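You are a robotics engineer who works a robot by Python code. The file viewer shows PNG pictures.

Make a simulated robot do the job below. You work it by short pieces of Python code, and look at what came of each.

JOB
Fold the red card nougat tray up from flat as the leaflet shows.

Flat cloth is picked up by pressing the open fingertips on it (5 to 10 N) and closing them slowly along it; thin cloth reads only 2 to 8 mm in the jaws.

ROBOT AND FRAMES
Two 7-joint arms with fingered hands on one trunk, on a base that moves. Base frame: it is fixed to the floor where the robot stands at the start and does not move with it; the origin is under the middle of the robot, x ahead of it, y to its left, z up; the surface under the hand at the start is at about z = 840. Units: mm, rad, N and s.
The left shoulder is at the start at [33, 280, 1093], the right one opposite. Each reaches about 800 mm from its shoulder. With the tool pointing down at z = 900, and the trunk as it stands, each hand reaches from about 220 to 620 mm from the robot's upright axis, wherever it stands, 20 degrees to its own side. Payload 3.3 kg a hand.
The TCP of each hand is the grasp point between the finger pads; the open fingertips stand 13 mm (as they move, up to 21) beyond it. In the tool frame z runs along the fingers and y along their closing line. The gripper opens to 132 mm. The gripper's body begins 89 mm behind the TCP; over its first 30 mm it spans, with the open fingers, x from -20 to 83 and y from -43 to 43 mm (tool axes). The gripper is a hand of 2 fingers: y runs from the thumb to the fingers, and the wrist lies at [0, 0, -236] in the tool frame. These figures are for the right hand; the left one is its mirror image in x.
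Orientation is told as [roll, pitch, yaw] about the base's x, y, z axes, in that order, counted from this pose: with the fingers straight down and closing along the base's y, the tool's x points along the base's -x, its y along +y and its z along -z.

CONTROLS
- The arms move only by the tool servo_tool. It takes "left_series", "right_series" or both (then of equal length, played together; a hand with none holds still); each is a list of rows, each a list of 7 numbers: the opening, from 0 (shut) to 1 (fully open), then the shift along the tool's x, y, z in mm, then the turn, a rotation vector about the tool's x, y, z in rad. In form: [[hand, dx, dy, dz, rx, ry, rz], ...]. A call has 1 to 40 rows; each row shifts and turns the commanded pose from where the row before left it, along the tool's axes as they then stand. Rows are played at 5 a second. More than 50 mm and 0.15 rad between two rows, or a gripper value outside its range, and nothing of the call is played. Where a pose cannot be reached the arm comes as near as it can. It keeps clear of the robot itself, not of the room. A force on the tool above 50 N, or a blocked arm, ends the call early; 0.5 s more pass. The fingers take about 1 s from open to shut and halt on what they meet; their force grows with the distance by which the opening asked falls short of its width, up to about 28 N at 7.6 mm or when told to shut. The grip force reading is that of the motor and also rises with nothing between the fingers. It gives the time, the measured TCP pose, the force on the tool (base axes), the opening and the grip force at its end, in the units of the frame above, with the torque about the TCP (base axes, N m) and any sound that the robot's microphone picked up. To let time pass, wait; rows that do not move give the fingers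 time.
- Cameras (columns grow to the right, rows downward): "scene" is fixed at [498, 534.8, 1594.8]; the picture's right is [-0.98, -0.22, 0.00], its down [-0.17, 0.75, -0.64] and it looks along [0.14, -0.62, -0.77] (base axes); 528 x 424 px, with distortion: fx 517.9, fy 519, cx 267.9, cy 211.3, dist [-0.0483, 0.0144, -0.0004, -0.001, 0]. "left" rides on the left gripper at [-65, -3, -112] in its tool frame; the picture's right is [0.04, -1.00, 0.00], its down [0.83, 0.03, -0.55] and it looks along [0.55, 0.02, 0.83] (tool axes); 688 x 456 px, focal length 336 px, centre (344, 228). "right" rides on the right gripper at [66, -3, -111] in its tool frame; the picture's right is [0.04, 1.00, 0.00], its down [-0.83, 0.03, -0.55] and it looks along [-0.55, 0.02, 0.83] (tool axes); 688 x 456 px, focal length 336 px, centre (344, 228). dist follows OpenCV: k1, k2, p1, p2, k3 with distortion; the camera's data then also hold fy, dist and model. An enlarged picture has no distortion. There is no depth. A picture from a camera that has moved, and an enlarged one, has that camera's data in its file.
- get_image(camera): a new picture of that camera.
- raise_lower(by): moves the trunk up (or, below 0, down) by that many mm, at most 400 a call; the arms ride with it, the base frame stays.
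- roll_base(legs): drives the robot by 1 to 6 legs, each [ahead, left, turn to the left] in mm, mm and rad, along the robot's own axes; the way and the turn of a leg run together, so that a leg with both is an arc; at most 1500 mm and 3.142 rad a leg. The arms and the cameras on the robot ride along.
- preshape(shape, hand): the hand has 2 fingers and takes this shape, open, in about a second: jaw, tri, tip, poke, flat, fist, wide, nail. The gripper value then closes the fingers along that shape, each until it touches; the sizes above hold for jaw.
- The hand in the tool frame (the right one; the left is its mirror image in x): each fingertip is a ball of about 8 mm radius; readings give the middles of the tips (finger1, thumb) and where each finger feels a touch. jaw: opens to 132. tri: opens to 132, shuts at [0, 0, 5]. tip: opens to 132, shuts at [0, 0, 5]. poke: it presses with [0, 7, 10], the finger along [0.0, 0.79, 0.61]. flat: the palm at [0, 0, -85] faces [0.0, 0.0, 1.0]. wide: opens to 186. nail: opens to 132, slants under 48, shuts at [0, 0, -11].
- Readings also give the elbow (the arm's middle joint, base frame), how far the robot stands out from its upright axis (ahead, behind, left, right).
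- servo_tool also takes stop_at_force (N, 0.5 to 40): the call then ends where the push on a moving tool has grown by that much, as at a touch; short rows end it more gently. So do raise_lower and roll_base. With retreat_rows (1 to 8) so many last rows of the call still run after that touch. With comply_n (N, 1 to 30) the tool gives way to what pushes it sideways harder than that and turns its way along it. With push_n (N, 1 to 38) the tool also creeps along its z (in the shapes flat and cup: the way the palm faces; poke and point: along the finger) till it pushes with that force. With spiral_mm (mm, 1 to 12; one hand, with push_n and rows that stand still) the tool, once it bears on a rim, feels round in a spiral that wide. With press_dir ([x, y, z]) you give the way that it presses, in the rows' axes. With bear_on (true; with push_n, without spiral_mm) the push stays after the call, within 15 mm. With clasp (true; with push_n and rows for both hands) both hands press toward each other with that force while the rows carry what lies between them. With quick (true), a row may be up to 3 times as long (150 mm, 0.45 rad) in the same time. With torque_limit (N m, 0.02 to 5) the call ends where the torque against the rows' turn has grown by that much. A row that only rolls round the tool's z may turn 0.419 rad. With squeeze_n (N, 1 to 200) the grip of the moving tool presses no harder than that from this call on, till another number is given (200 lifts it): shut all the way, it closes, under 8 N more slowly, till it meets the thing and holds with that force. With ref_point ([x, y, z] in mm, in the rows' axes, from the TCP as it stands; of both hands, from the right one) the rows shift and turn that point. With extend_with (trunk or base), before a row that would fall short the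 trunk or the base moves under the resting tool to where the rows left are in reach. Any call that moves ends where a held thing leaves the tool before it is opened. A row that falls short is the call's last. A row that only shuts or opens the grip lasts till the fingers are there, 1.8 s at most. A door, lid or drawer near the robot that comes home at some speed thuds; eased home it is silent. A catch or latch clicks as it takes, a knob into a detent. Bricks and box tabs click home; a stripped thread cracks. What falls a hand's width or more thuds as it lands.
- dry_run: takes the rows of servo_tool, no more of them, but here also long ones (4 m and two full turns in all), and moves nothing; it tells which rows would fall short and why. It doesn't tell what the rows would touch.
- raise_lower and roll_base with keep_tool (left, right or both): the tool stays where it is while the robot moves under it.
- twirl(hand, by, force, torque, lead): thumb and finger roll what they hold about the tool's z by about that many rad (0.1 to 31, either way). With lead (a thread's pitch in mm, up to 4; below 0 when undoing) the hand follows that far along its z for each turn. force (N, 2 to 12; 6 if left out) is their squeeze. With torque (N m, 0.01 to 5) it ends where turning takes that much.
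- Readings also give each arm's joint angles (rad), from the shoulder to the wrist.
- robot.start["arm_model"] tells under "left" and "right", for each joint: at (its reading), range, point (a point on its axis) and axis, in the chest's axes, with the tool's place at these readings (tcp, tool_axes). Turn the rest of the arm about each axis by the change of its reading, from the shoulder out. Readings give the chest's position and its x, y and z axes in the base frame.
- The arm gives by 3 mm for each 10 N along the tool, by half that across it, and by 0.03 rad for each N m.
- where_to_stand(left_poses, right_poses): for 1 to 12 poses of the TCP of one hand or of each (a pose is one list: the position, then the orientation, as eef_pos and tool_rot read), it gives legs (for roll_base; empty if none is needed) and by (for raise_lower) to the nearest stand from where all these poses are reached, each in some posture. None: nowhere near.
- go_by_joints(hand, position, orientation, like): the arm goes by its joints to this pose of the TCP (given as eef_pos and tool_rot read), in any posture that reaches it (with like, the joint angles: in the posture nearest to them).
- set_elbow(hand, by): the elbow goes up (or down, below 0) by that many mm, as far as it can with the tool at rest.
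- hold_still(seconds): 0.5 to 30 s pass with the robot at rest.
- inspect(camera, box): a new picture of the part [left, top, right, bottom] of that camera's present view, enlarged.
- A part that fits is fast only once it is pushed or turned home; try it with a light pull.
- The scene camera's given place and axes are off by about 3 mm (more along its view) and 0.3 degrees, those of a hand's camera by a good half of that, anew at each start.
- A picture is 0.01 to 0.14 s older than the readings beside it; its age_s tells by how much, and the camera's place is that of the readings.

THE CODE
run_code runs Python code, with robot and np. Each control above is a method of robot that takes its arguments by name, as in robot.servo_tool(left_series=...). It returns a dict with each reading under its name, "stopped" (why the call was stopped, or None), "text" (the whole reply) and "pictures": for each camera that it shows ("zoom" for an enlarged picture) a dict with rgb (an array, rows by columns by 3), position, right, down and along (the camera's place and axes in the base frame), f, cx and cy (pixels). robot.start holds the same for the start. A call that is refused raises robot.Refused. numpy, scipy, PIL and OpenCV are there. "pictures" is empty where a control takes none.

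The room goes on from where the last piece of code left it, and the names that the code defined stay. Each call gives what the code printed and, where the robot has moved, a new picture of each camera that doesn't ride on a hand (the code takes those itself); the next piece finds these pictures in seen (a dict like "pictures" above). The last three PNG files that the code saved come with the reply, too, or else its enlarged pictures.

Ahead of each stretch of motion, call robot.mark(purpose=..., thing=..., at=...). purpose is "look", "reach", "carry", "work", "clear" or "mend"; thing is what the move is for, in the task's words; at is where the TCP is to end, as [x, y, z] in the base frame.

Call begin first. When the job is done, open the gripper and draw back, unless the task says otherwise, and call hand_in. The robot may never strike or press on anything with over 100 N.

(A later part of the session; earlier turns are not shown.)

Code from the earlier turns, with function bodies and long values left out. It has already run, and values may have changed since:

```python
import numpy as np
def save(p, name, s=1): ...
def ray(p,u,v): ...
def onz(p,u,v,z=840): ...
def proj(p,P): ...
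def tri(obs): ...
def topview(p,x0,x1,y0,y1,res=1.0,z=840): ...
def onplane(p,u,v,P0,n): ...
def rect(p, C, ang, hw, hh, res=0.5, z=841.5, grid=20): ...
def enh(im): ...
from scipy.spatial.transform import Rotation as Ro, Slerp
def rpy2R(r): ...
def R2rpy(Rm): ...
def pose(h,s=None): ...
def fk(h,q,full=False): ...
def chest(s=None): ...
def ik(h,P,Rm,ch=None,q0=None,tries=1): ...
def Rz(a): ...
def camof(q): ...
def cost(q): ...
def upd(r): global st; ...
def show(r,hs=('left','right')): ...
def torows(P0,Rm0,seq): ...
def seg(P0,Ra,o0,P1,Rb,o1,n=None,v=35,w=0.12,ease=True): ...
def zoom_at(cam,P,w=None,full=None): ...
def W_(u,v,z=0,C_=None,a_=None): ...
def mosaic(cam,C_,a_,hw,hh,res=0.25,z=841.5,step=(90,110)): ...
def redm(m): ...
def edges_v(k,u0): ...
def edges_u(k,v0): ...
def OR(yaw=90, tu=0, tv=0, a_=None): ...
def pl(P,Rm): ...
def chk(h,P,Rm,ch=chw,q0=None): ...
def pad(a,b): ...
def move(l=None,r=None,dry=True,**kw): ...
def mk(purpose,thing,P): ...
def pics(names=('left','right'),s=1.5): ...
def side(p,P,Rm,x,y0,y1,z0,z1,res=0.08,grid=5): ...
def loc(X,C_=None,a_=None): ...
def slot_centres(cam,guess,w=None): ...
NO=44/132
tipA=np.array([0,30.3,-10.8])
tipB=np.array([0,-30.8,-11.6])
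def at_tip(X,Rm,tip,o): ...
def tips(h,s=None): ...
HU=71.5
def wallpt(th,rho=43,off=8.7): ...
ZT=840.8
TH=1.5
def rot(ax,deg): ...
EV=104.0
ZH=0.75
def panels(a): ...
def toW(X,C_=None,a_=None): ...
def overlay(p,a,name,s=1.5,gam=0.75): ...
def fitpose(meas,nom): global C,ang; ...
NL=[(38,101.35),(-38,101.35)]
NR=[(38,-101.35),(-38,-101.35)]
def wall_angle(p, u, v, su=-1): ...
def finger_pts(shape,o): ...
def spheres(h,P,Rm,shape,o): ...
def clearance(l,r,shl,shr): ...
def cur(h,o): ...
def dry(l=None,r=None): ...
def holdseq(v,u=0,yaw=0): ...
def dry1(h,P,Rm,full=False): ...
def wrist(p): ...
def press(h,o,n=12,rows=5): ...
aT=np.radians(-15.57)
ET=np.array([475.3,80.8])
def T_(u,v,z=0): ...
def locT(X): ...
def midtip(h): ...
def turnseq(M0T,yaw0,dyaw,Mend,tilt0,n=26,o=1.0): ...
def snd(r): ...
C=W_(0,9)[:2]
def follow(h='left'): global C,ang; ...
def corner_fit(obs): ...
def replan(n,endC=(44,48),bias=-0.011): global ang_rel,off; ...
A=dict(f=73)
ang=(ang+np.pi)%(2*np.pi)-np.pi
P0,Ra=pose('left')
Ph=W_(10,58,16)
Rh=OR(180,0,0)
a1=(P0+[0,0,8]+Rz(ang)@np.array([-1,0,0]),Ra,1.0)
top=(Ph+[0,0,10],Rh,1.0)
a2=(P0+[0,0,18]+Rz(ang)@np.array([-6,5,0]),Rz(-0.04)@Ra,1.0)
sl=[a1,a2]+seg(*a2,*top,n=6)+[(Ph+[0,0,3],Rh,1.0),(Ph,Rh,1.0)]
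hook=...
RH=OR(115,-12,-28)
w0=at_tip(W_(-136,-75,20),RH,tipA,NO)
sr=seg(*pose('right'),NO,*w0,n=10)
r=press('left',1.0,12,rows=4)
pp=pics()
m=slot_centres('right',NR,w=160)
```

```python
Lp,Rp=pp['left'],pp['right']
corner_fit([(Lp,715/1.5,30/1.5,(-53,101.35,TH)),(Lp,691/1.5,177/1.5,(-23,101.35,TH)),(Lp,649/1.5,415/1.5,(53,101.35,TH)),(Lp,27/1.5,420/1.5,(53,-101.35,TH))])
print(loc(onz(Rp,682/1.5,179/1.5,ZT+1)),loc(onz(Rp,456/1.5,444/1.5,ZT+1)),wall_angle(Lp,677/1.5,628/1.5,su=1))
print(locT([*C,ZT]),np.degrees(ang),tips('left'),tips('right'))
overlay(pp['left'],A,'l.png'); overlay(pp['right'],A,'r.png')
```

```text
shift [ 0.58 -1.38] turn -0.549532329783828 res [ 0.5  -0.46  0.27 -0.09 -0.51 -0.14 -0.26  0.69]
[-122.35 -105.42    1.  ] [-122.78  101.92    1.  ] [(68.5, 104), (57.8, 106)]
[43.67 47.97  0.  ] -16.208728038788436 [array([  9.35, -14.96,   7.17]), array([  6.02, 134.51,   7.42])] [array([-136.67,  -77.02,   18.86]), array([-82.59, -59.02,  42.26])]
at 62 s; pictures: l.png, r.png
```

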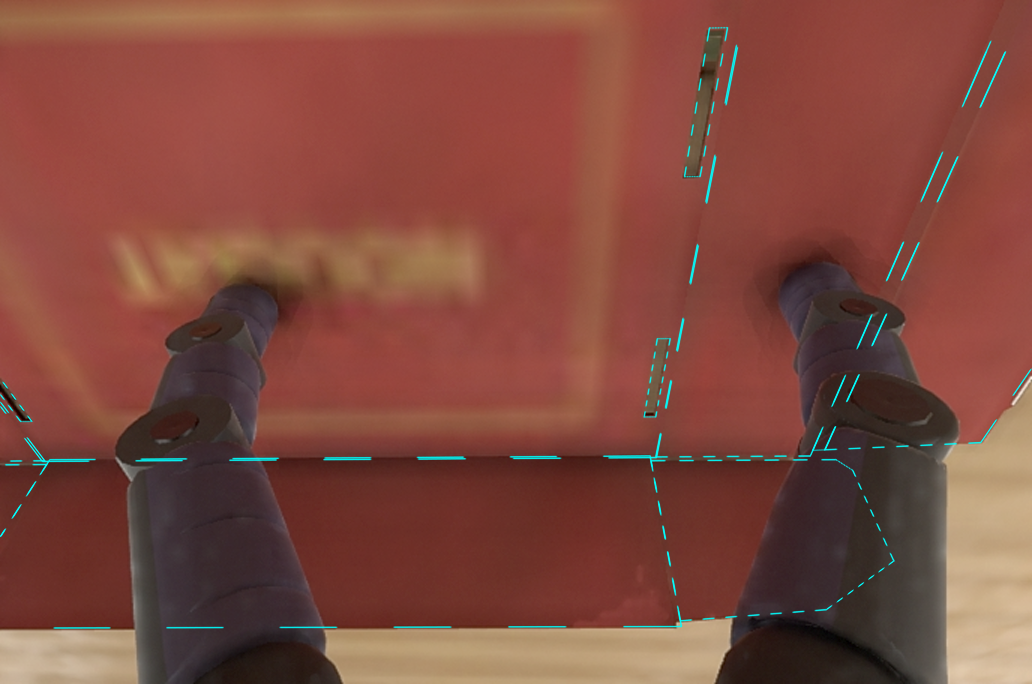

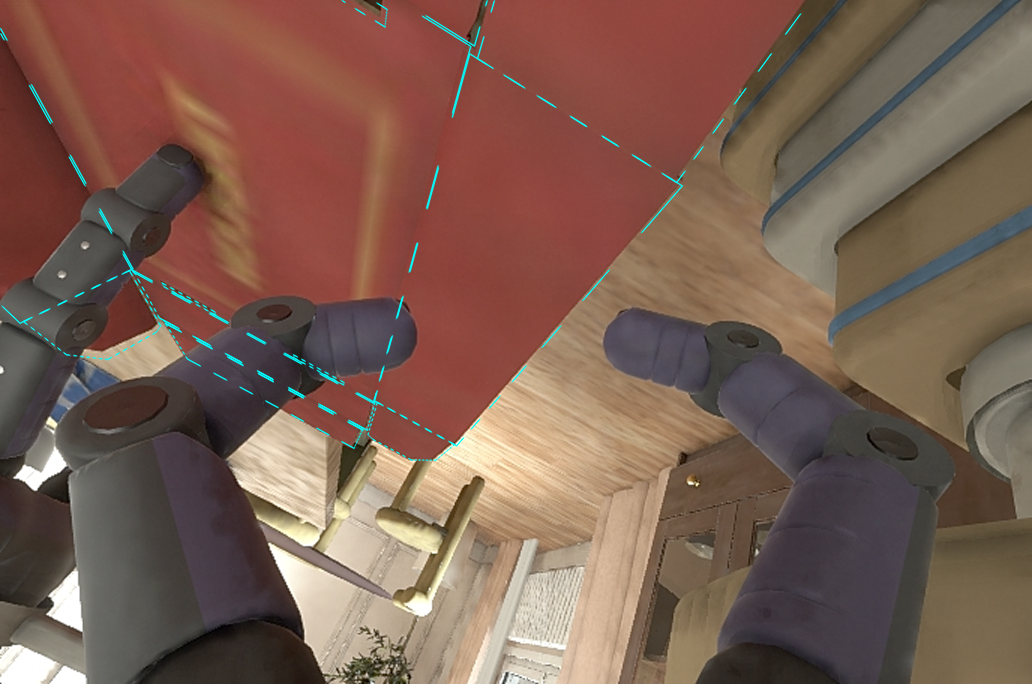

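```python
RH=OR(115,-12,-28); RE=OR(100,-12,-22)
def mixR(Ra,Rb,s): return Ra@Ro.from_rotvec(s*Ro.from_matrix(Ra.T@Rb).as_rotvec()).as_matrix()
sq=[at_tip(W_(u,-75,z),RH,tipA,NO) for u,z in [(-135,6),(-133,-5),(-127,-8),(-122,-4),(-120,5),(-117,13)]]
ths=(40,53,66,79,92,105,117,128,138,145,148)
for i,th_ in enumerate(ths):
    u,z=wallpt(th_,rho=43); s=min(1,(i+1)/7); sq.append(at_tip(W_(u,-75+12*s,z),mixR(RH,RE,s),tipA,NO))
sq+=[sq[-1]]*2
print(clearance(cur('left',1.0),sq,'jaw','nail'))
mk('work','second long wall',sq[-1][0])
r=move(r=sq); show(r); snd(r); print(tips('right'), r.get('right_touch'),r.get('right_mean force'),r.get('left_touch'))
pp=pics(); A=dict(f=71,n=148)
overlay(pp['left'],A,'l.png'); overlay(pp['right'],A,'r.png')
```

```text
[70. 67. 62. 58. 57. 55. 50. 47. 43. 40. 36. 32. 29. 28. 27. 27. 27. 27.
 27.]
t 66.7 stopped: None
left [555.8 169.8 853.8] [ 0.   -0.    2.89] F [ 1.   1.1 11.2] open 130.8 g 0.0
right [504.8  64.7 873.1] [-0.27 -0.34  1.47] F [-5.9  1.8  5.5] open 43.0 g 0.1
[array([-41.56, -62.59,  35.34]), array([ 16.76, -58.16,  50.86])] [[4.9, 26.0, -3.3], None] [-5.17, 1.31, 5.58] [[0.2, 75.0, 11.5], [0.3, -78.8, 12.3]]
at 67 s; pictures: scene, l.png, r.png
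```

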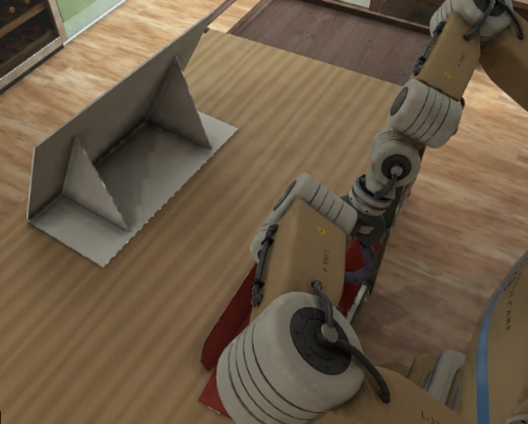

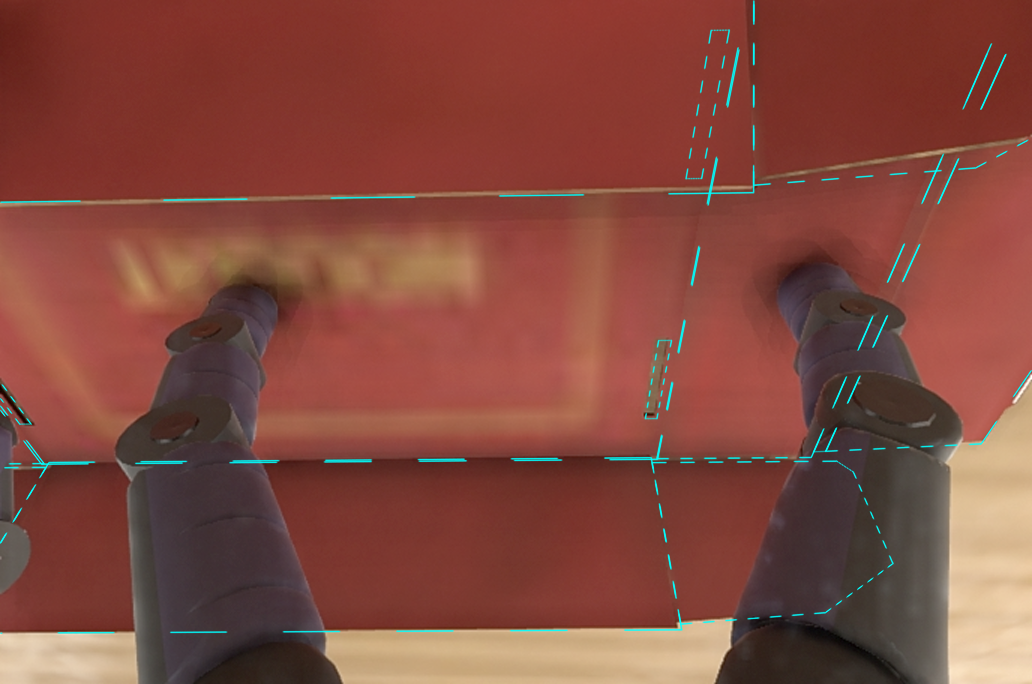

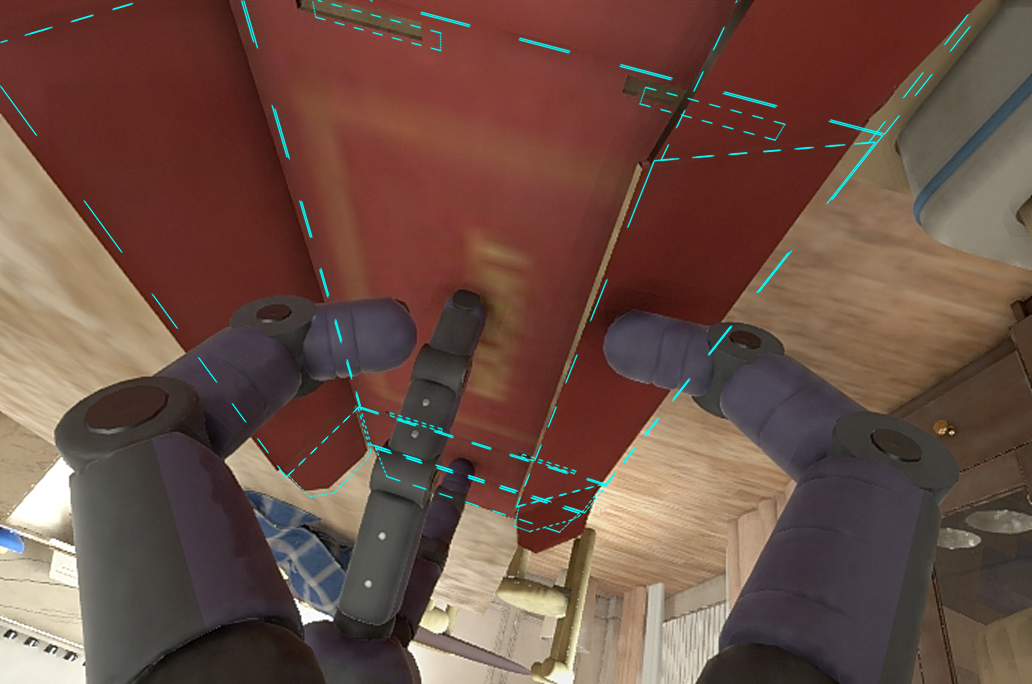

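```python
sq=[]
for th_,rho in ((134,43),(118,43),(102,44),(86,46),(74,54)):
    u,z=wallpt(th_,rho=rho); sq.append(at_tip(W_(u,-63,z),RE,tipA,NO))
w1=at_tip(W_(-90,-72,68),RE,tipA,NO); sq.append(w1)
REAR=OR(90,0,-18); Pe=W_(0,-150,72)
sq+=seg(*w1,Pe,REAR,NO,n=5)
print(clearance(cur('left',1.0),sq,'jaw','nail'),[np.round(loc(p[0]+p[1]@tipB)[2]) for p in sq],[np.round(loc(p[0]+p[1]@tipA)[2]) for p in sq])
mk('reach','ears at the right end',Pe)
r=move(r=sq); show(r); snd(r)
r=upd(robot.preshape(shape='wide',hand='right')); print(r['right_fingertips'],r['right_opening'],r.get('left_still pressing with'))
pp=pics(); A=dict(f=71,n=74)
overlay(pp['left'],A,'l.png'); overlay(pp['right'],A,'r.png')
```

```text
[ 27.  29.  33.  38.  45.  55.  61.  74.  94. 113. 127.] [np.float64(54.0), np.float64(59.0), np.float64(62.0), np.float64(62.0), np.float64(67.0), np.float64(84.0), np.float64(84.0), np.float64(84.0), np.float64(84.0), np.float64(83.0), np.float64(83.0)] [np.float64(38.0), np.float64(43.0), np.float64(46.0), np.float64(46.0), np.float64(50.0), np.float64(68.0), np.float64(70.0), np.float64(73.0), np.float64(77.0), np.float64(80.0), np.float64(82.0)]
t 69.4 stopped: None
left [555.7 169.4 854. ] [ 0.01 -0.    2.88] F [ 1.3  0.2 11.6] open 131.4 g 0.0
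right [490.7 -30.8 910.2] [-0.01 -0.32  1.29] F [ 0.   0.2 -0.4] open 42.5 g 0.0
[[-0.8, 101.4, -12.9], [-0.6, -100.1, -13.3]] 183.7 12
at 70 s; pictures: scene, l.png, r.png
```

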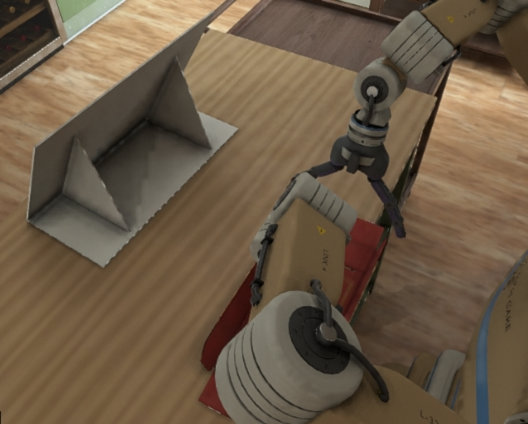

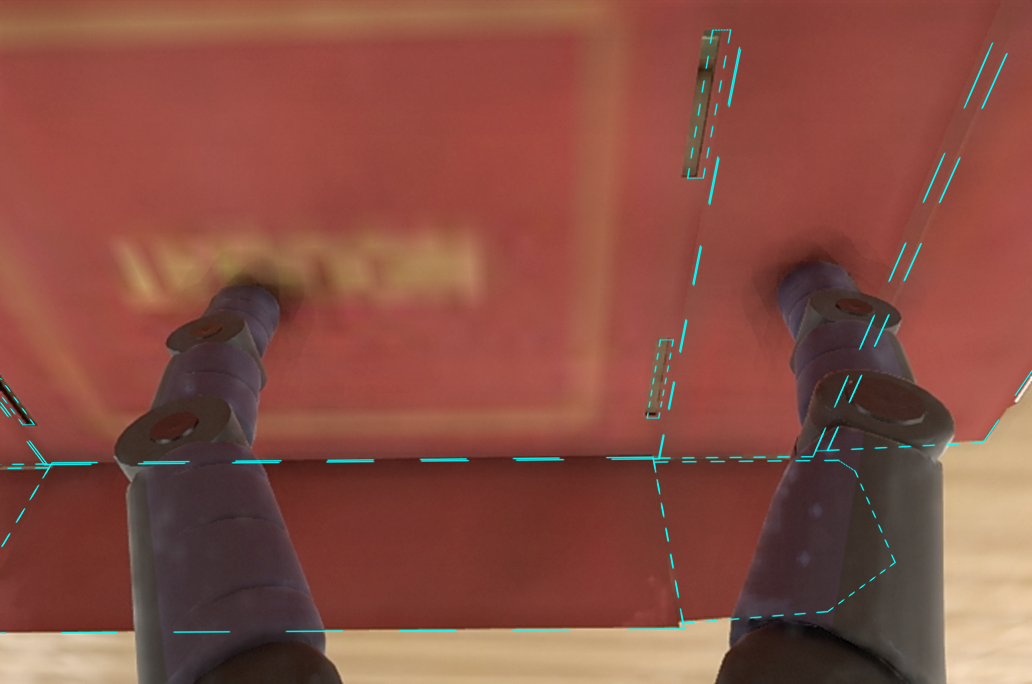

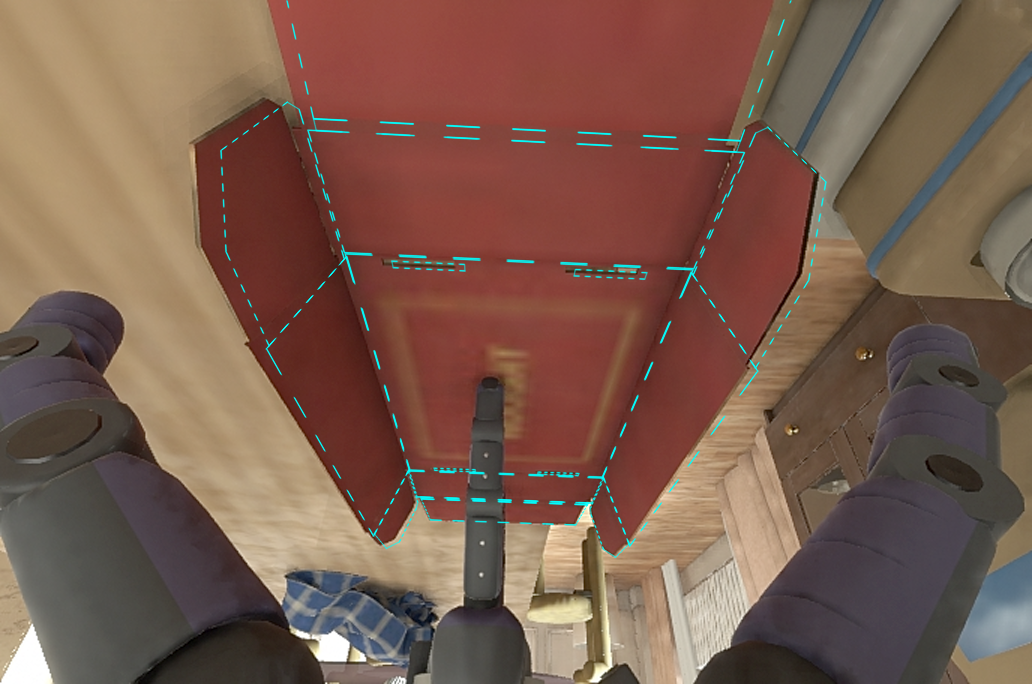

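```python
Rp=pp['right']
z=zoom_at('right',W_(0,-101,1),w=300); save(z,'z1.png',1.5)
m=slot_centres('right',NR,w=160); print(m)
corner_fit([(Rp,382/1.5,262/1.5,(53,-101.35,TH)),(Rp,641/1.5,272/1.5,(-53,-101.35,TH)),(Rp,434/1.5,468/1.5,(53,101.35,TH)),(Rp,577/1.5,473/1.5,(-53,101.35,TH))])
print(wall_angle(Rp,246/1.5,343/1.5,su=1),wall_angle(Rp,749/1.5,367/1.5,su=-1))
P,Rm=pose('right')
for uv in [(12,347),(958,376),(55,437),(953,470)]:
    X=onplane(Rp,uv[0]/1.5,uv[1]/1.5,P+Rm@np.array([11,0,0]),Rm[:,0]); print(Rm.T@(X-P))
A=dict(f=68,n=74); overlay(Rp,A,'r.png')
```

```text
[[  41.85 -102.17   26.8    56.8  -104.25 -100.15]
 [ -34.4  -102.81  -49.3   -19.2  -104.85 -100.85]]
shift [ 1.59 -1.2 ] turn 0.7260148239729132 res [ 1.05 -0.18 -0.75  0.13 -0.76 -0.39  0.46  0.44]
[(65.5, -104), (16.2, -61)] [(75.0, -104), (2.8, -39)]
[ 11.   -88.38 -38.97]
[ 11.    81.71 -37.85]
[ 11.   -64.97 -60.2 ]
[ 11.    63.61 -61.22]
at 70 s; pictures: z1.png, r.png
```

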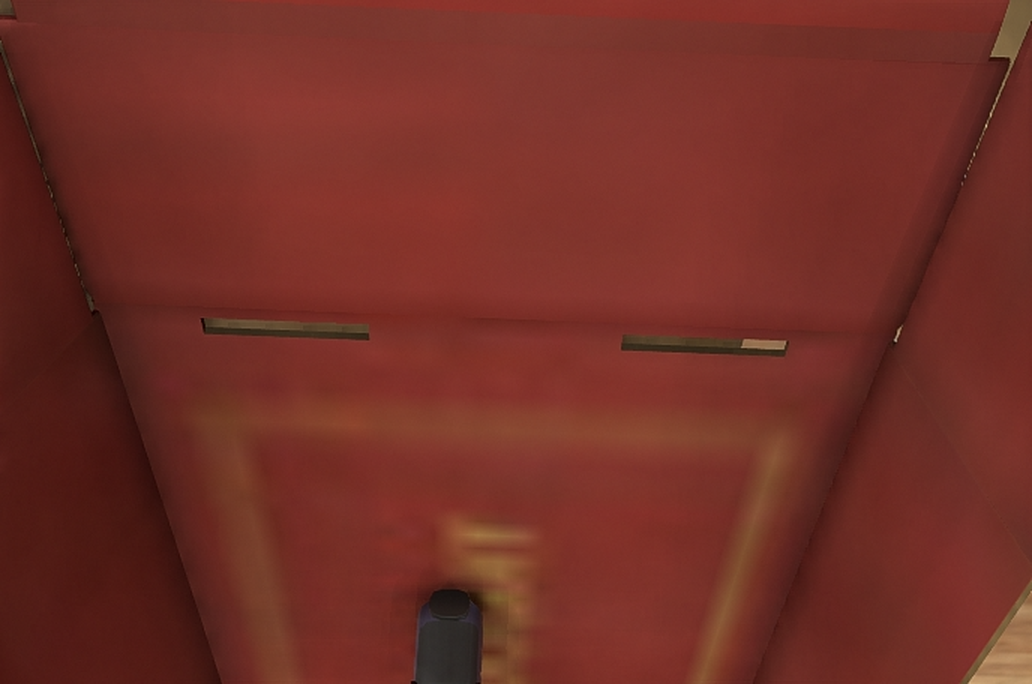

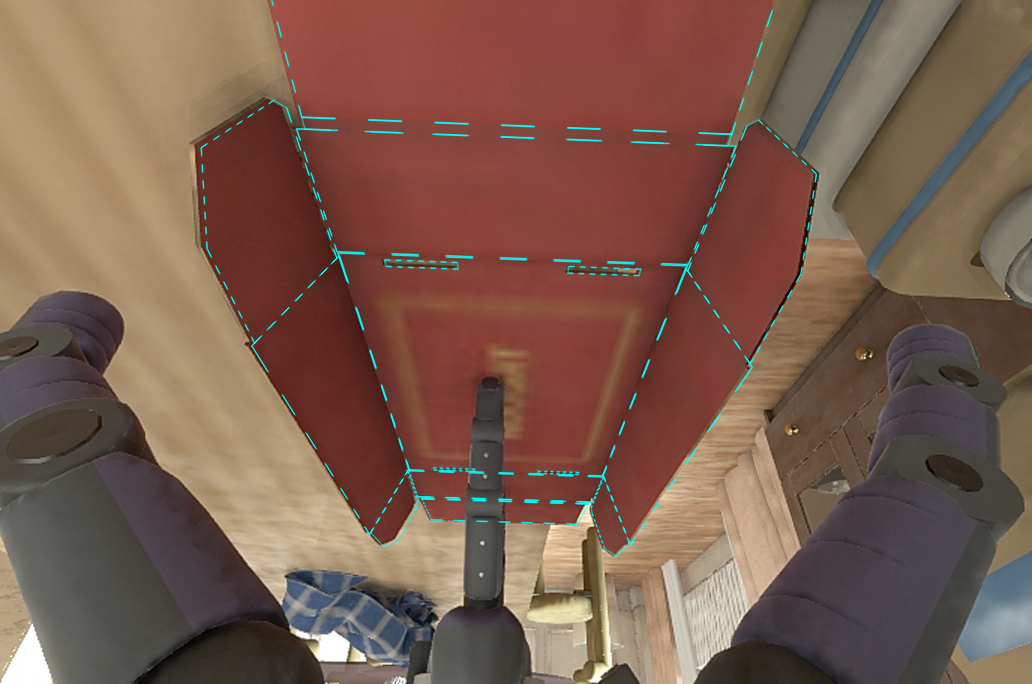

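```python
def earpt(phi,th,h,rho,sv=-1,off=8.3):
    t,p=np.radians(th),np.radians(phi)
    e1=np.array([np.cos(t),0,np.sin(t)]); nin=np.array([-np.sin(t),0,np.cos(t)]); ev=np.array([0,sv,0.])
    return np.array([HU,sv*EV,ZH])+h*e1+rho*(np.cos(p)*ev+np.sin(p)*nin)+off*(np.sin(p)*ev-np.cos(p)*nin)
def widepose(X,Rm,uc):
    gap=2*(X[0]-8.3); tz=np.interp(gap,[132,160,186],[5,-2,-13])
    return (W_(uc,X[1],X[2])-Rm@np.array([0,0,tz]),Rm,min(1,gap/186))
REAR=OR(90,0,-18)
sq=[widepose((101.3,-147,z),REAR,3) for z in(68,52,39)]
for phi,h in((0,34),(15,31),(30,28),(45,26),(60,24),(75,22),(90,20)):
    X=earpt(phi,71,h,43); print(phi,X); sq.append(widepose(X,REAR,2))
sq.append(sq[-1])
mk('work','ears at the right end',sq[-1][0])
r=move(r=sq); show(r); snd(r); print(r['right_fingertips'],tips('right'), r.get('right_touch'))
pp=pics(('right',)); A=dict(f=67,n=75,fr=90,nr=90)
overlay(pp['right'],A,'r.png')
```

```text
0 [  90.42 -147.     30.2 ]
15 [  78.65 -147.68   31.07]
30 [  67.08 -145.39   31.88]
45 [  56.76 -140.27   33.32]
60 [  48.03 -132.69   34.22]
75 [  41.42 -123.15   34.37]
90 [  37.35 -112.3    33.66]
t 73.0 stopped: None
left [555.7 169.4 854.2] [ 0.01 -0.    2.88] F [-0.3  0.2 12.9] open 131.9 g 0.0
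right [503.8   4.7 879. ] [ 0.   -0.31  1.3 ] F [-0.5 -1.2 -1. ] open 61.4 g 0.6
[[0.0, 38.3, 5.2], [-0.5, -39.9, 4.4]] [array([ -35.84, -110.7 ,   33.29]), array([  42.36, -110.73,   34.13])] [[-6.6, 39.0, 8.3], [-6.8, -40.5, 8.5]]
at 73 s; pictures: scene, r.png
```

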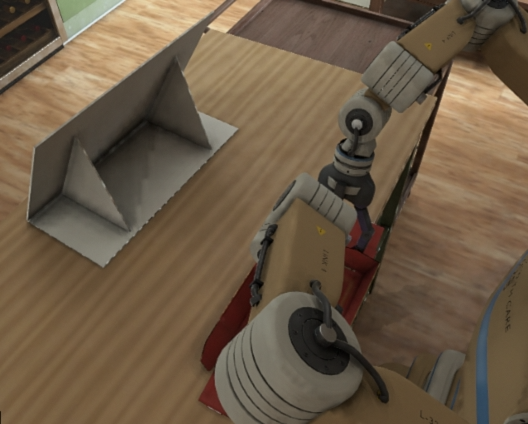

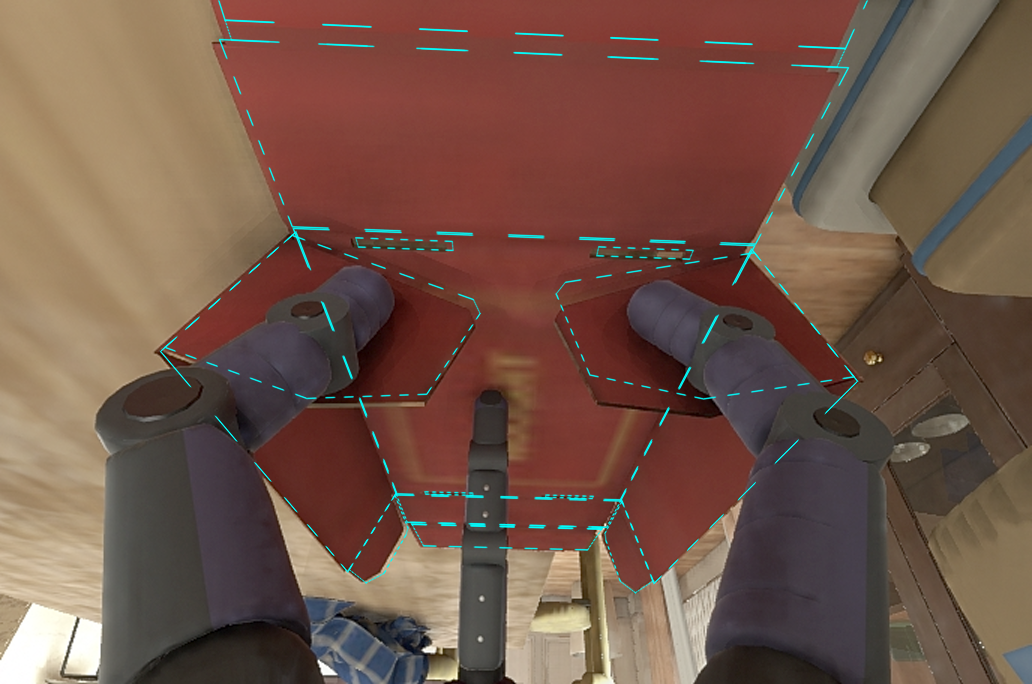

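```python
sq=[]
for phi,h in((103,19),(116,18),(128,17),(138,17),(145,17)):
    X=earpt(phi,69,h,43); print(phi,X); sq.append(widepose(X,REAR,1.5))
sq.append(sq[-1])
print(clearance(cur('left',1.0),[(a,b,c*186/132) for a,b,c in sq],'jaw','jaw'))
mk('work','ears at the right end',sq[-1][0])
r=move(r=sq); show(r); snd(r); print(r['right_fingertips'],tips('right'), r.get('right_touch'))
pp=pics(('right',)); A=dict(f=62,n=69,fr=143,nr=143)
overlay(pp['right'],A,'r.png')
```

```text
103 [  37.45 -102.41   34.17]
116 [ 38.47 -92.61  32.71]
128 [ 41.19 -84.07  30.6 ]
138 [ 44.97 -77.6   29.14]
145 [ 48.22 -73.54  27.9 ]
[74. 65. 58. 54. 53. 53.]
t 74.7 stopped: None
left [555.7 169.8 854. ] [ 0.   -0.    2.88] F [ 0.8  0.6 11.8] open 131.7 g 0.0
right [513.3  41.9 874.5] [ 0.   -0.31  1.3 ] F [-0.4  1.1 -0.3] open 86.9 g 25.3
[[0.2, 50.7, 5.5], [-0.2, -48.8, 5.1]] [array([-49.02, -72.37,  28.45]), array([ 50.49, -72.44,  28.86])] None
at 75 s; pictures: scene, r.png
```

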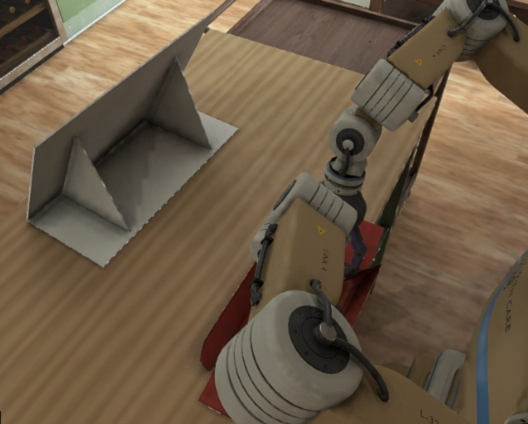

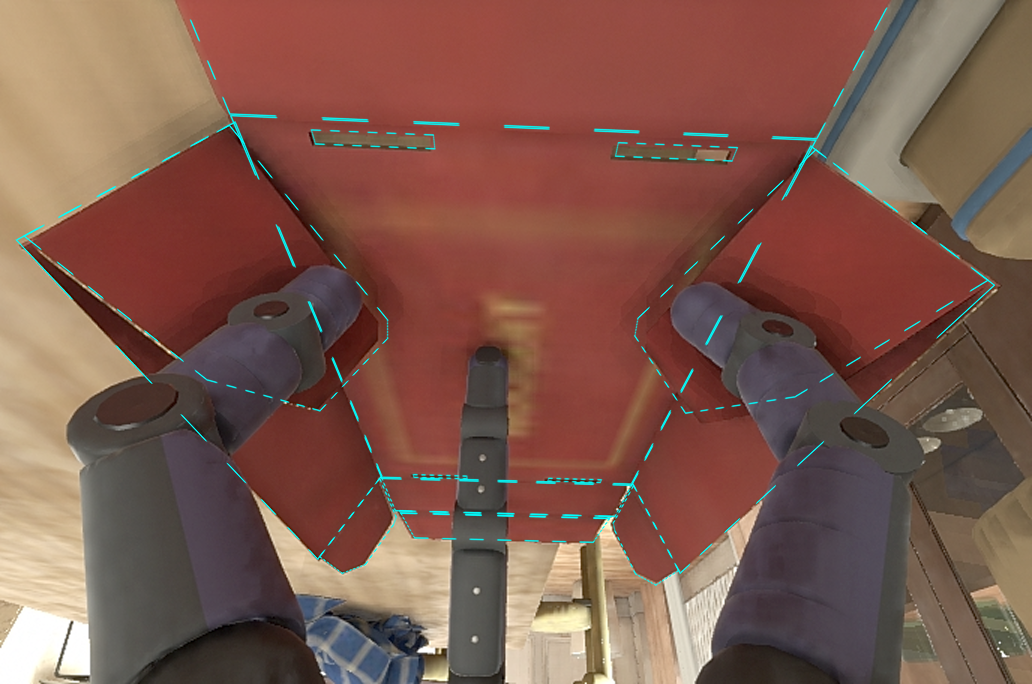

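```python
sr=[]
for phi,h in((128,17),(108,19),(88,22),(70,25)):
    X=earpt(phi,70,h,43); X[0]=max(X[0],41); sr.append(widepose(X,REAR,1.5))
RHOLD=OR(90,0,-20); OW=44/186
sr+=[widepose(x,REAR,1.5) for x in((42,-137,45),(40,-138,66),(36,-122,80))]
Ph=W_(8,-42,19)
sr+=[(W_(4,-92,82),RHOLD,OW),(W_(7,-62,70),RHOLD,OW),(W_(8,-47,50),RHOLD,OW),(W_(8,-42,32),RHOLD,OW),(Ph+[0,0,3],RHOLD,OW),(Ph,RHOLD,OW)]
P0,Ra=pose('left'); LEAR=OR(90,0,18); Pe=W_(3,150,78)
a1=(P0+[0,0,15],Ra,1.0); a2=(P0+[0,0,45]+Rz(ang)@np.array([0,8,0]),Ra,1.0); a3=(P0+[0,0,68]+Rz(ang)@np.array([0,30,0]),Rz(-0.1)@Ra,1.0)
sl=[(P0,Ra,1.0)]*3+[a1,a2,a3]+seg(*a3,Pe,LEAR,1.0,n=14)
sr=sr[:7]+[(W_(3,-108,82),REAR,0.28)]+sr[7:]
print(clearance(sl,[(a,b,c*186/132) for a,b,c in sr],'jaw','jaw'),dry(sl,sr))
mk('reach','floor of the tray and ears at the left end',Ph)
r=move(l=sl,r=sr); show(r); snd(r)
pp=pics(); A=dict(f=66,n=74,fr=75,nr=75)
overlay(pp['left'],A,'l.png'); overlay(pp['right'],A,'r.png')
```

```text
[ 58.  72.  86. 100. 119. 143. 127. 115. 103.  81.  79.  89. 105. 119.
 134. 147. 158. 168. 173. 177.] every row is in reach
t 80.8 stopped: None
left [574.3 257.6 913.6] [0.   0.32 1.3 ] F [-0.6 -0.6 -0.6] open 132.0 g 0.1
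right [527.8  71.4 859.7] [-0.   -0.35  1.31] F [-0.6  0.4  0.2] open 44.6 g 0.0
at 81 s; pictures: scene, l.png, r.png
```

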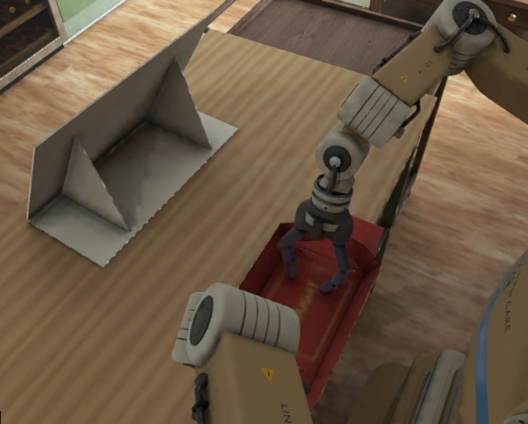

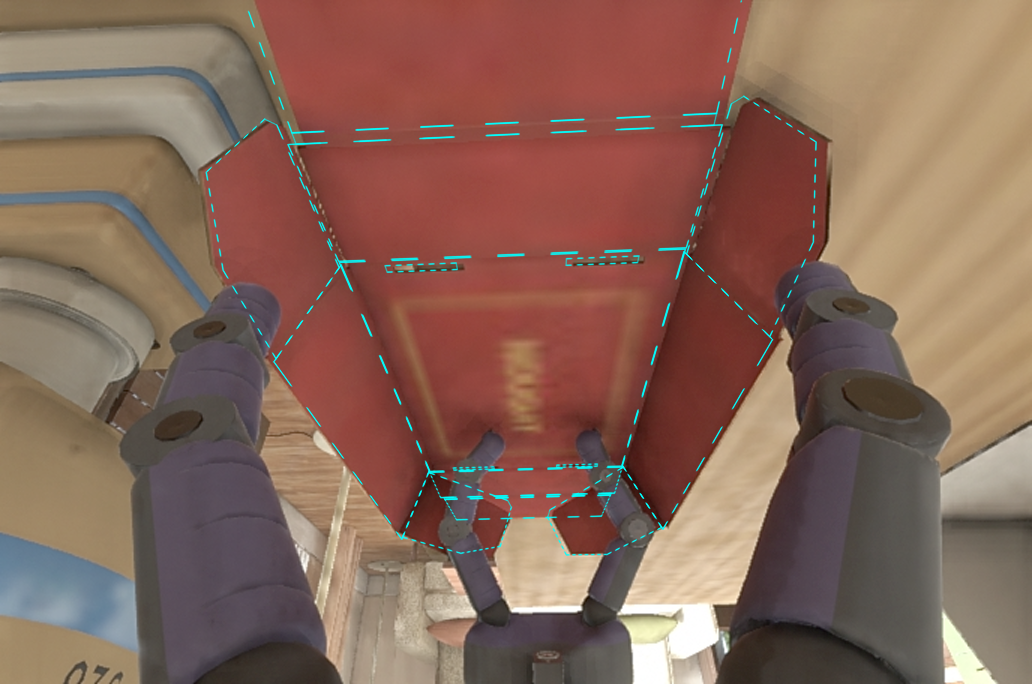

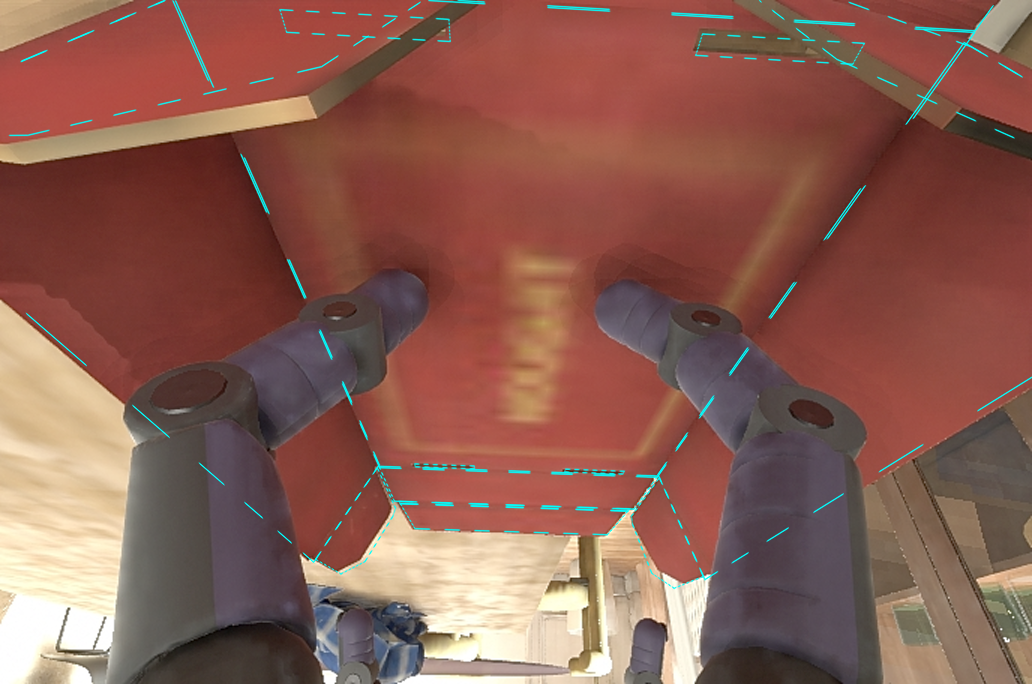

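```python
Lp=pp['left']
m=slot_centres('left',NL,w=160); print(m)
corner_fit([(Lp,388/1.5,269/1.5,(-53,101.35,TH)),(Lp,645/1.5,259/1.5,(53,101.35,TH)),(Lp,456/1.5,468/1.5,(-53,-101.35,TH)),(Lp,599/1.5,465/1.5,(53,-101.35,TH))])
print(wall_angle(Lp,780/1.5,337/1.5,su=1),wall_angle(Lp,273/1.5,359/1.5,su=-1))
mk('work','floor of the red card tray',Ph-[0,0,4])
r=press('right',OW,12,rows=5); show(r); print(r['right_fingertips'],r.get('right_touch'))
mk('reach','ears at the left end',W_(3,147,30))
r=upd(robot.preshape(shape='wide',hand='left')); show(r); print(r['left_fingertips'])
pp=pics(('left',)); A=dict(f=65,n=73,fr=77,nr=77); overlay(pp['left'],A,'l.png')
```

```text
[[ 41.03 100.54  26.    56.    98.65 102.45]
 [-34.8  100.46 -49.8  -19.8   98.45 102.35]]
shift [ 2.07 -0.41] turn -0.08504853629044076 res [-1.25 -0.15  0.92  0.09  0.44  0.78 -0.11 -0.72]
[(65.4, 105), (12.4, 58)] [(71.2, 105), (9.9, 51)]
t 82.3 stopped: None
left [574.  257.6 913.5] [0.   0.32 1.3 ] F [ 0.6 -0.2  0.1] open 132.0 g 0.0
right [528.2  71.6 857.2] [-0.   -0.35  1.31] F [-2.2 -0.3 14.2] open 43.9 g 0.1
[[-0.5, 30.3, 5.5], [-0.1, -29.5, 5.1]] [[4.9, 30.6, 13.6], [4.9, -33.7, 14.2]]
t 83.2 stopped: None
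left [574.  257.6 913.7] [0.   0.32 1.3 ] F [-0.6  0.2 -0.1] open 186.2 g 0.0
right [528.1  71.6 857.3] [-0.   -0.35  1.31] F [-1.8 -0.9 15.3] open 43.3 g 0.0
[[0.1, 100.8, -11.5], [0.5, -102.5, -13.7]]
at 83 s; pictures: scene, l.png
```

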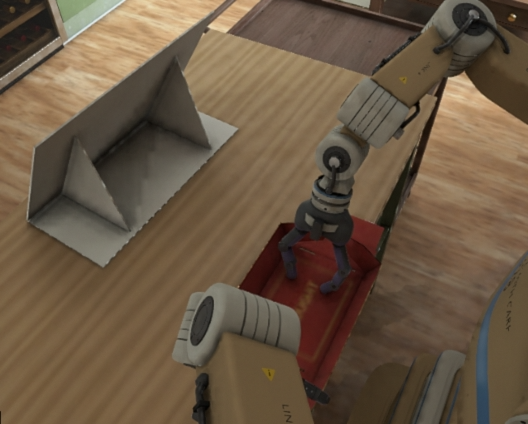

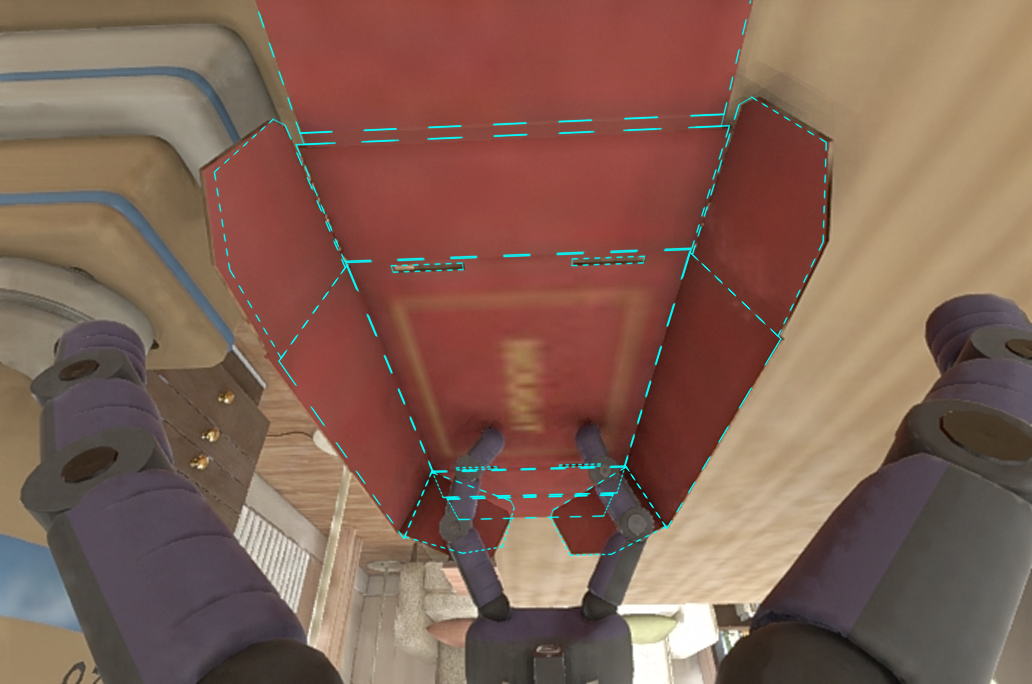

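```python
print(wall_angle(pp['left'],265/1.5,356/1.5,su=-1))
sq=[widepose((101.3,147,z),LEAR,1.5) for z in(68,52,39)]
for phi,h in((0,34),(15,31),(30,28),(45,26),(60,24),(75,22),(90,20),(103,19),(116,18),(128,17),(138,17),(144,17)):
    X=earpt(phi,68,h,43,sv=1); sq.append(widepose(X,LEAR,1))
sq.append(sq[-1])
print(clearance([(a,b,c*186/132) for a,b,c in sq],cur('right',44/132),'jaw','jaw'))
mk('work','ears at the left end',sq[-1][0])
r=move(l=sq); show(r); snd(r); print(r['left_fingertips'],tips('left'), r.get('left_touch'))
pp=pics(); A=dict(f=60,n=64,fr=77,nr=77,fl=148,nl=148)
overlay(pp['left'],A,'l.png'); overlay(pp['right'],A,'r.png')
```

```text
[(66.7, 104), (15.7, 60)]
[165. 162. 161. 163. 167. 166. 161. 153. 144. 133. 123. 113. 105.  98.
  94.  94.]
t 86.9 stopped: None
left [554.5 184.4 873.2] [0.   0.31 1.3 ] F [0.  0.3 0. ] open 76.1 g 24.9
right [528.1  71.6 857.2] [-0.   -0.35  1.3 ] F [-0.7 -0.1 12.5] open 44.0 g 0.1
[[0.7, 37.4, 3.4], [-0.2, -37.8, 3.5]] [array([-36.23,  72.89,  29.48]), array([38.97, 73.95, 28.9 ])] None
at 87 s; pictures: scene, l.png, r.png
```

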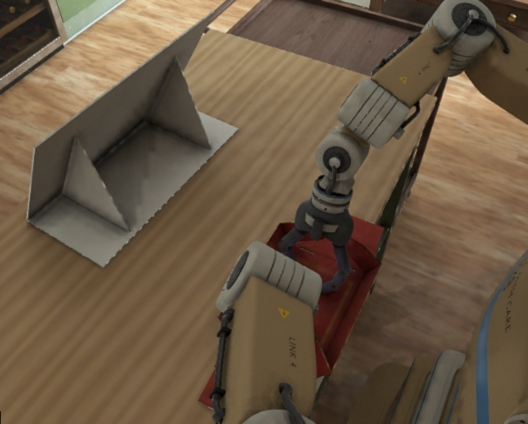

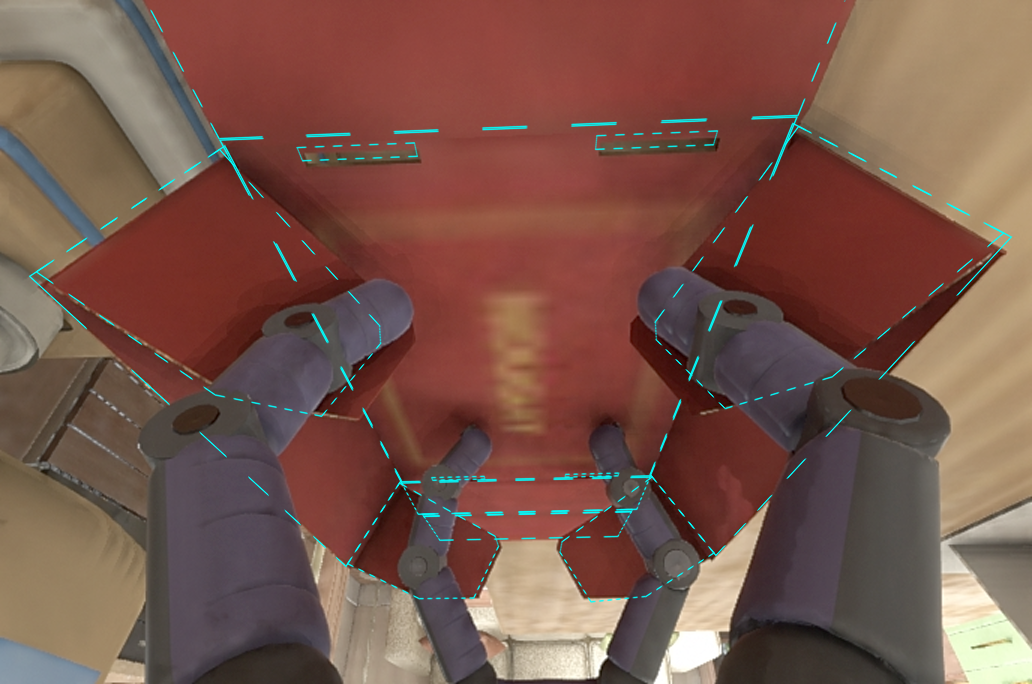

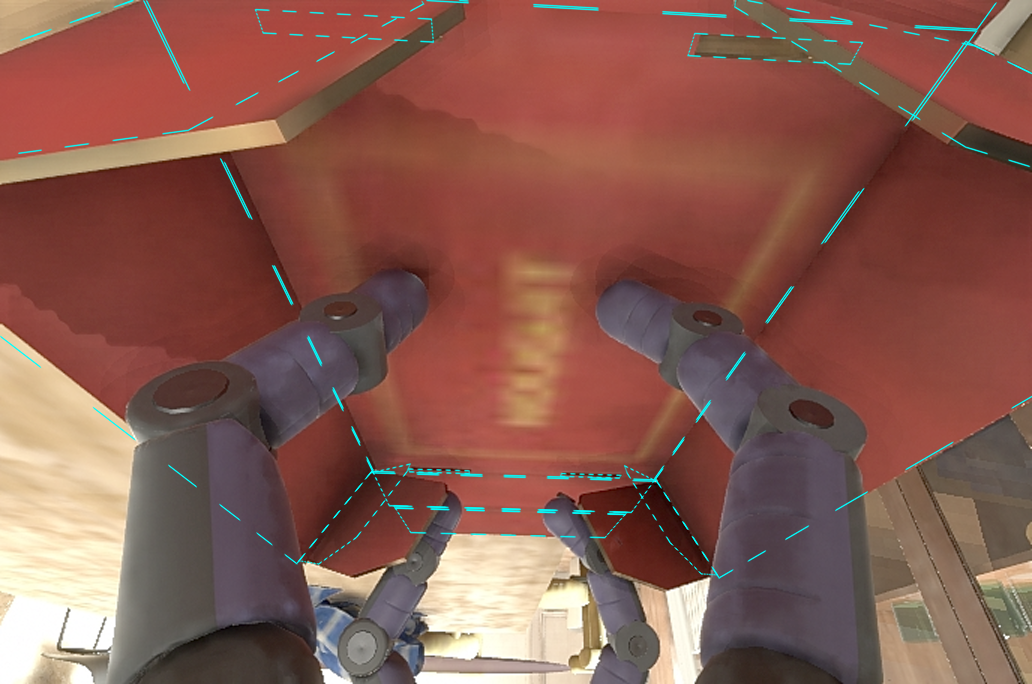

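```python
def ORt(yaw,tilt,sgn=1):
    # closing line turned by yaw; wrist leans by tilt toward the finger on the tool's sgn*y side
    return OR(yaw,0,0)@Ro.from_rotvec([np.radians(sgn*tilt),0,0]).as_matrix()
Rm=ORt(30,50); print(Rz(-ang)@Rm@np.array([0,0,-236]),Rz(-ang)@Rm@np.array([0,30,0]))
def fine(h,P,Rm,shape,gap):
    f=np.array(finger_pts(shape,gap/132)); S_=[]; tag=[]
    for sy in(1,-1):
        for i,(ra,rb) in enumerate([(11,10),(9.5,9),(8.5,7.5)]):
            for t in np.linspace(0,1,7):
                q=f[i]+t*(f[i+1]-f[i]); S_.append([0,sy*q[0],q[1],ra+t*(rb-ra)]); tag.append(('+' if sy>0 else '-')+'pmd'[i])
        for j in(1,2):
            for x in(-4,4): S_.append([x,sy*f[j][0],f[j][1],10.5-j*0.7]); tag.append(('+' if sy>0 else '-')+'J%d'%j)
    sx=1 if h=='right' else -1
    for y in(-25,0,25):
        for z in(-110,-130): S_.append([0,y,z,26]); tag.append('palm')
    for z in(-150,-170,-190,-210): S_.append([0,0,z,37]); tag.append('body')
    S_.append([0,0,-236,55]); tag.append('wrist')
    for z in(-110,-125,-140,-155): S_.append([-38*sx,0,z,12]); tag.append('box')
    S_+=[[70*sx,0,-118,22]]; tag.append('cam')
    S_=np.array(S_,float); X=P+S_[:,:3]@Rm.T
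    return (X-np.array([C[0],C[1],ZT]))@Rz(ang),S_[:,3],tag,X
def polydist(X,poly):
    n_=np.cross(poly[1]-poly[0],poly[2]-poly[1]); n_/=np.linalg.norm(n_); d=(X-poly[0])@n_
    inside=np.ones(len(X),bool); de=np.full(len(X),1e9)
    for i in range(len(poly)):
        a,b=poly[i],poly[(i+1)%len(poly)]; e=b-a
        inside&=np.cross(e,X-a)@n_>=0
        t=np.clip((X-a)@e/(e@e),0,1); de=np.minimum(de,np.linalg.norm(X-a-t[:,None]*e,axis=1))
    return np.where(inside,abs(d),de)
def report(h,w,shape,gap,a,keys):
    X,rad,tag,Xw=fine(h,w[0],w[1],shape,gap); pn=panels(a); out=[]
    for k in keys:
        d=polydist(X,pn[k])-rad-0.8; i=np.argmin(d); out.append('%s %.0f%s'%(k,d[i],tag[i]))
    XT=(Xw-np.array([ET[0],ET[1],ZT]))@Rz(aT); d=np.hypot(np.maximum(0,-XT[:,0]),np.maximum(0,XT[:,2]))-rad; i=np.argmin(d)
    return ' | '.join(out)+' | table %.0f%s'%(d[i],tag[i])
tipN=np.array([0,30.5,-11.])
def stage1(sv):
    # (u,w,z,yaw,tilt, end wall angle, fold of the double crease) for the lower fingertip
    return [(-84,205,18,30,48,0,0),(-82,202,2,30,50,0,0),(-74,196,-10,30,50,0,0),(-60,186,-10,30,50,0,0),(-59,185,0,30,51,5,5),(-59,182,11,29,53,11,10),(-57,176,21,26,55,17,15),(-53,167,27,22,57,25,17),(-48,157,30,17,58,37,12),(-43,146.5,32,12,58,48,9),(-39,137,38,8,57,60,9),(-36,127,44,5,56,74,9),(-35,119,46.5,3,55,84,9),(-35,114.5,47,2,55,90,9)]
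AL=dict(f=65,n=66,fr=68,nr=68,fl=64,nl=64)
for u,w,z,yw,tl,th_,ps in stage1(1):
    wp=at_tip(W_(u,w,z),ORt(yw,tl),tipN,NO)
    a=dict(AL,l=th_,l1=ps/2,l2=ps/2); 
    if th_>60: a.update(fl=min(90,th_),nl=min(90,th_))
    print((u,w,z),report('left',wp,'nail',44,a,['l','l2','nl','fl','n']))
```

```text
[-90.39 156.57 151.7 ] [ -9.64  16.7  -22.98]
(-84, 205, 18) l 43+d | l2 16+d | nl 38-d | fl 88-d | n 65-d | table 33+d
(-82, 202, 2) l 36+d | l2 7+d | nl 36-d | fl 83-d | n 62-d | table 27+d
(-74, 196, -10) l 28-d | l2 4+d | nl 27-J2 | fl 71-d | n 57-d | table 19+d
(-60, 186, -10) l 21+d | l2 2+d | nl 13-J2 | fl 55-d | n 56-d | table 5+d
(-59, 185, 0) l 19+d | l2 1+d | nl 13-d | fl 56-d | n 59-d | table 4+d
(-59, 182, 11) l 16+d | l2 -0+d | nl 11-d | fl 61-d | n 61-d | table 9+d
(-57, 176, 21) l 12+d | l2 -3+d | nl 12-d | fl 65-d | n 61-d | table 14+J2
(-53, 167, 27) l 6+d | l2 -3+d | nl 13-d | fl 66-d | n 60-d | table 15+J2
(-48, 157, 30) l 1+d | l2 -0+d | nl 16-d | fl 64+d | n 54+d | table 16+J2
(-43, 146.5, 32) l 1+d | l2 3+d | nl 13+d | fl 56+d | n 49+d | table 18+J2
(-39, 137, 38) l -0+d | l2 4+d | nl 2+d | fl 51+d | n 47+d | table 24+J2
(-36, 127, 44) l -0+d | l2 4+d | nl 0+d | fl 45+d | n 47+d | table 30+J2
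(-35, 119, 46.5) l -0+d | l2 5+d | nl 1+d | fl 43+d | n 46+d | table 33+J2
(-35, 114.5, 47) l 0+d | l2 5+d | nl 2+d | fl 43+d | n 45+d | table 34+J2
at 87 s; pictures: none, as the robot has not moved
```

```python
sl=[]
for phi,h in((126,17),(106,19),(86,22),(66,25)):
    X=earpt(phi,68,h,43,sv=1); X[0]=max(X[0],41); sl.append(widepose(X,LEAR,1))
sl+=[widepose(x,LEAR,1) for x in((44,143,42),(46,156,52))]
Pq=W_(-12,178,68); sl+=[(W_(-4,168,58),mixR(LEAR,ORt(30,50),0.06),0.45),(Pq,mixR(LEAR,ORt(30,50),0.15),0.5)]
mk('reach','left end wall',W_(-60,186,-10))
r=move(l=sl); show(r); snd(r)
r=upd(robot.preshape(shape='nail',hand='left')); print(r['left_fingertips'])
pp=pics(); overlay(pp['left'],AL,'l.png'); overlay(pp['right'],AL,'r.png')
```

```text
t 89.6 stopped: None
left [569.9 289.6 907.7] [-0.15  0.33  1.13] F [0.4 0.4 0.4] open 92.3 g 0.1
right [528.   71.7 857.3] [ 0.   -0.35  1.31] F [-1.1 -0.9 12.7] open 43.9 g 0.1
[[-0.1, 73.1, 5.0], [-0.4, -75.8, 5.5]]
at 91 s; pictures: scene, l.png, r.png
```

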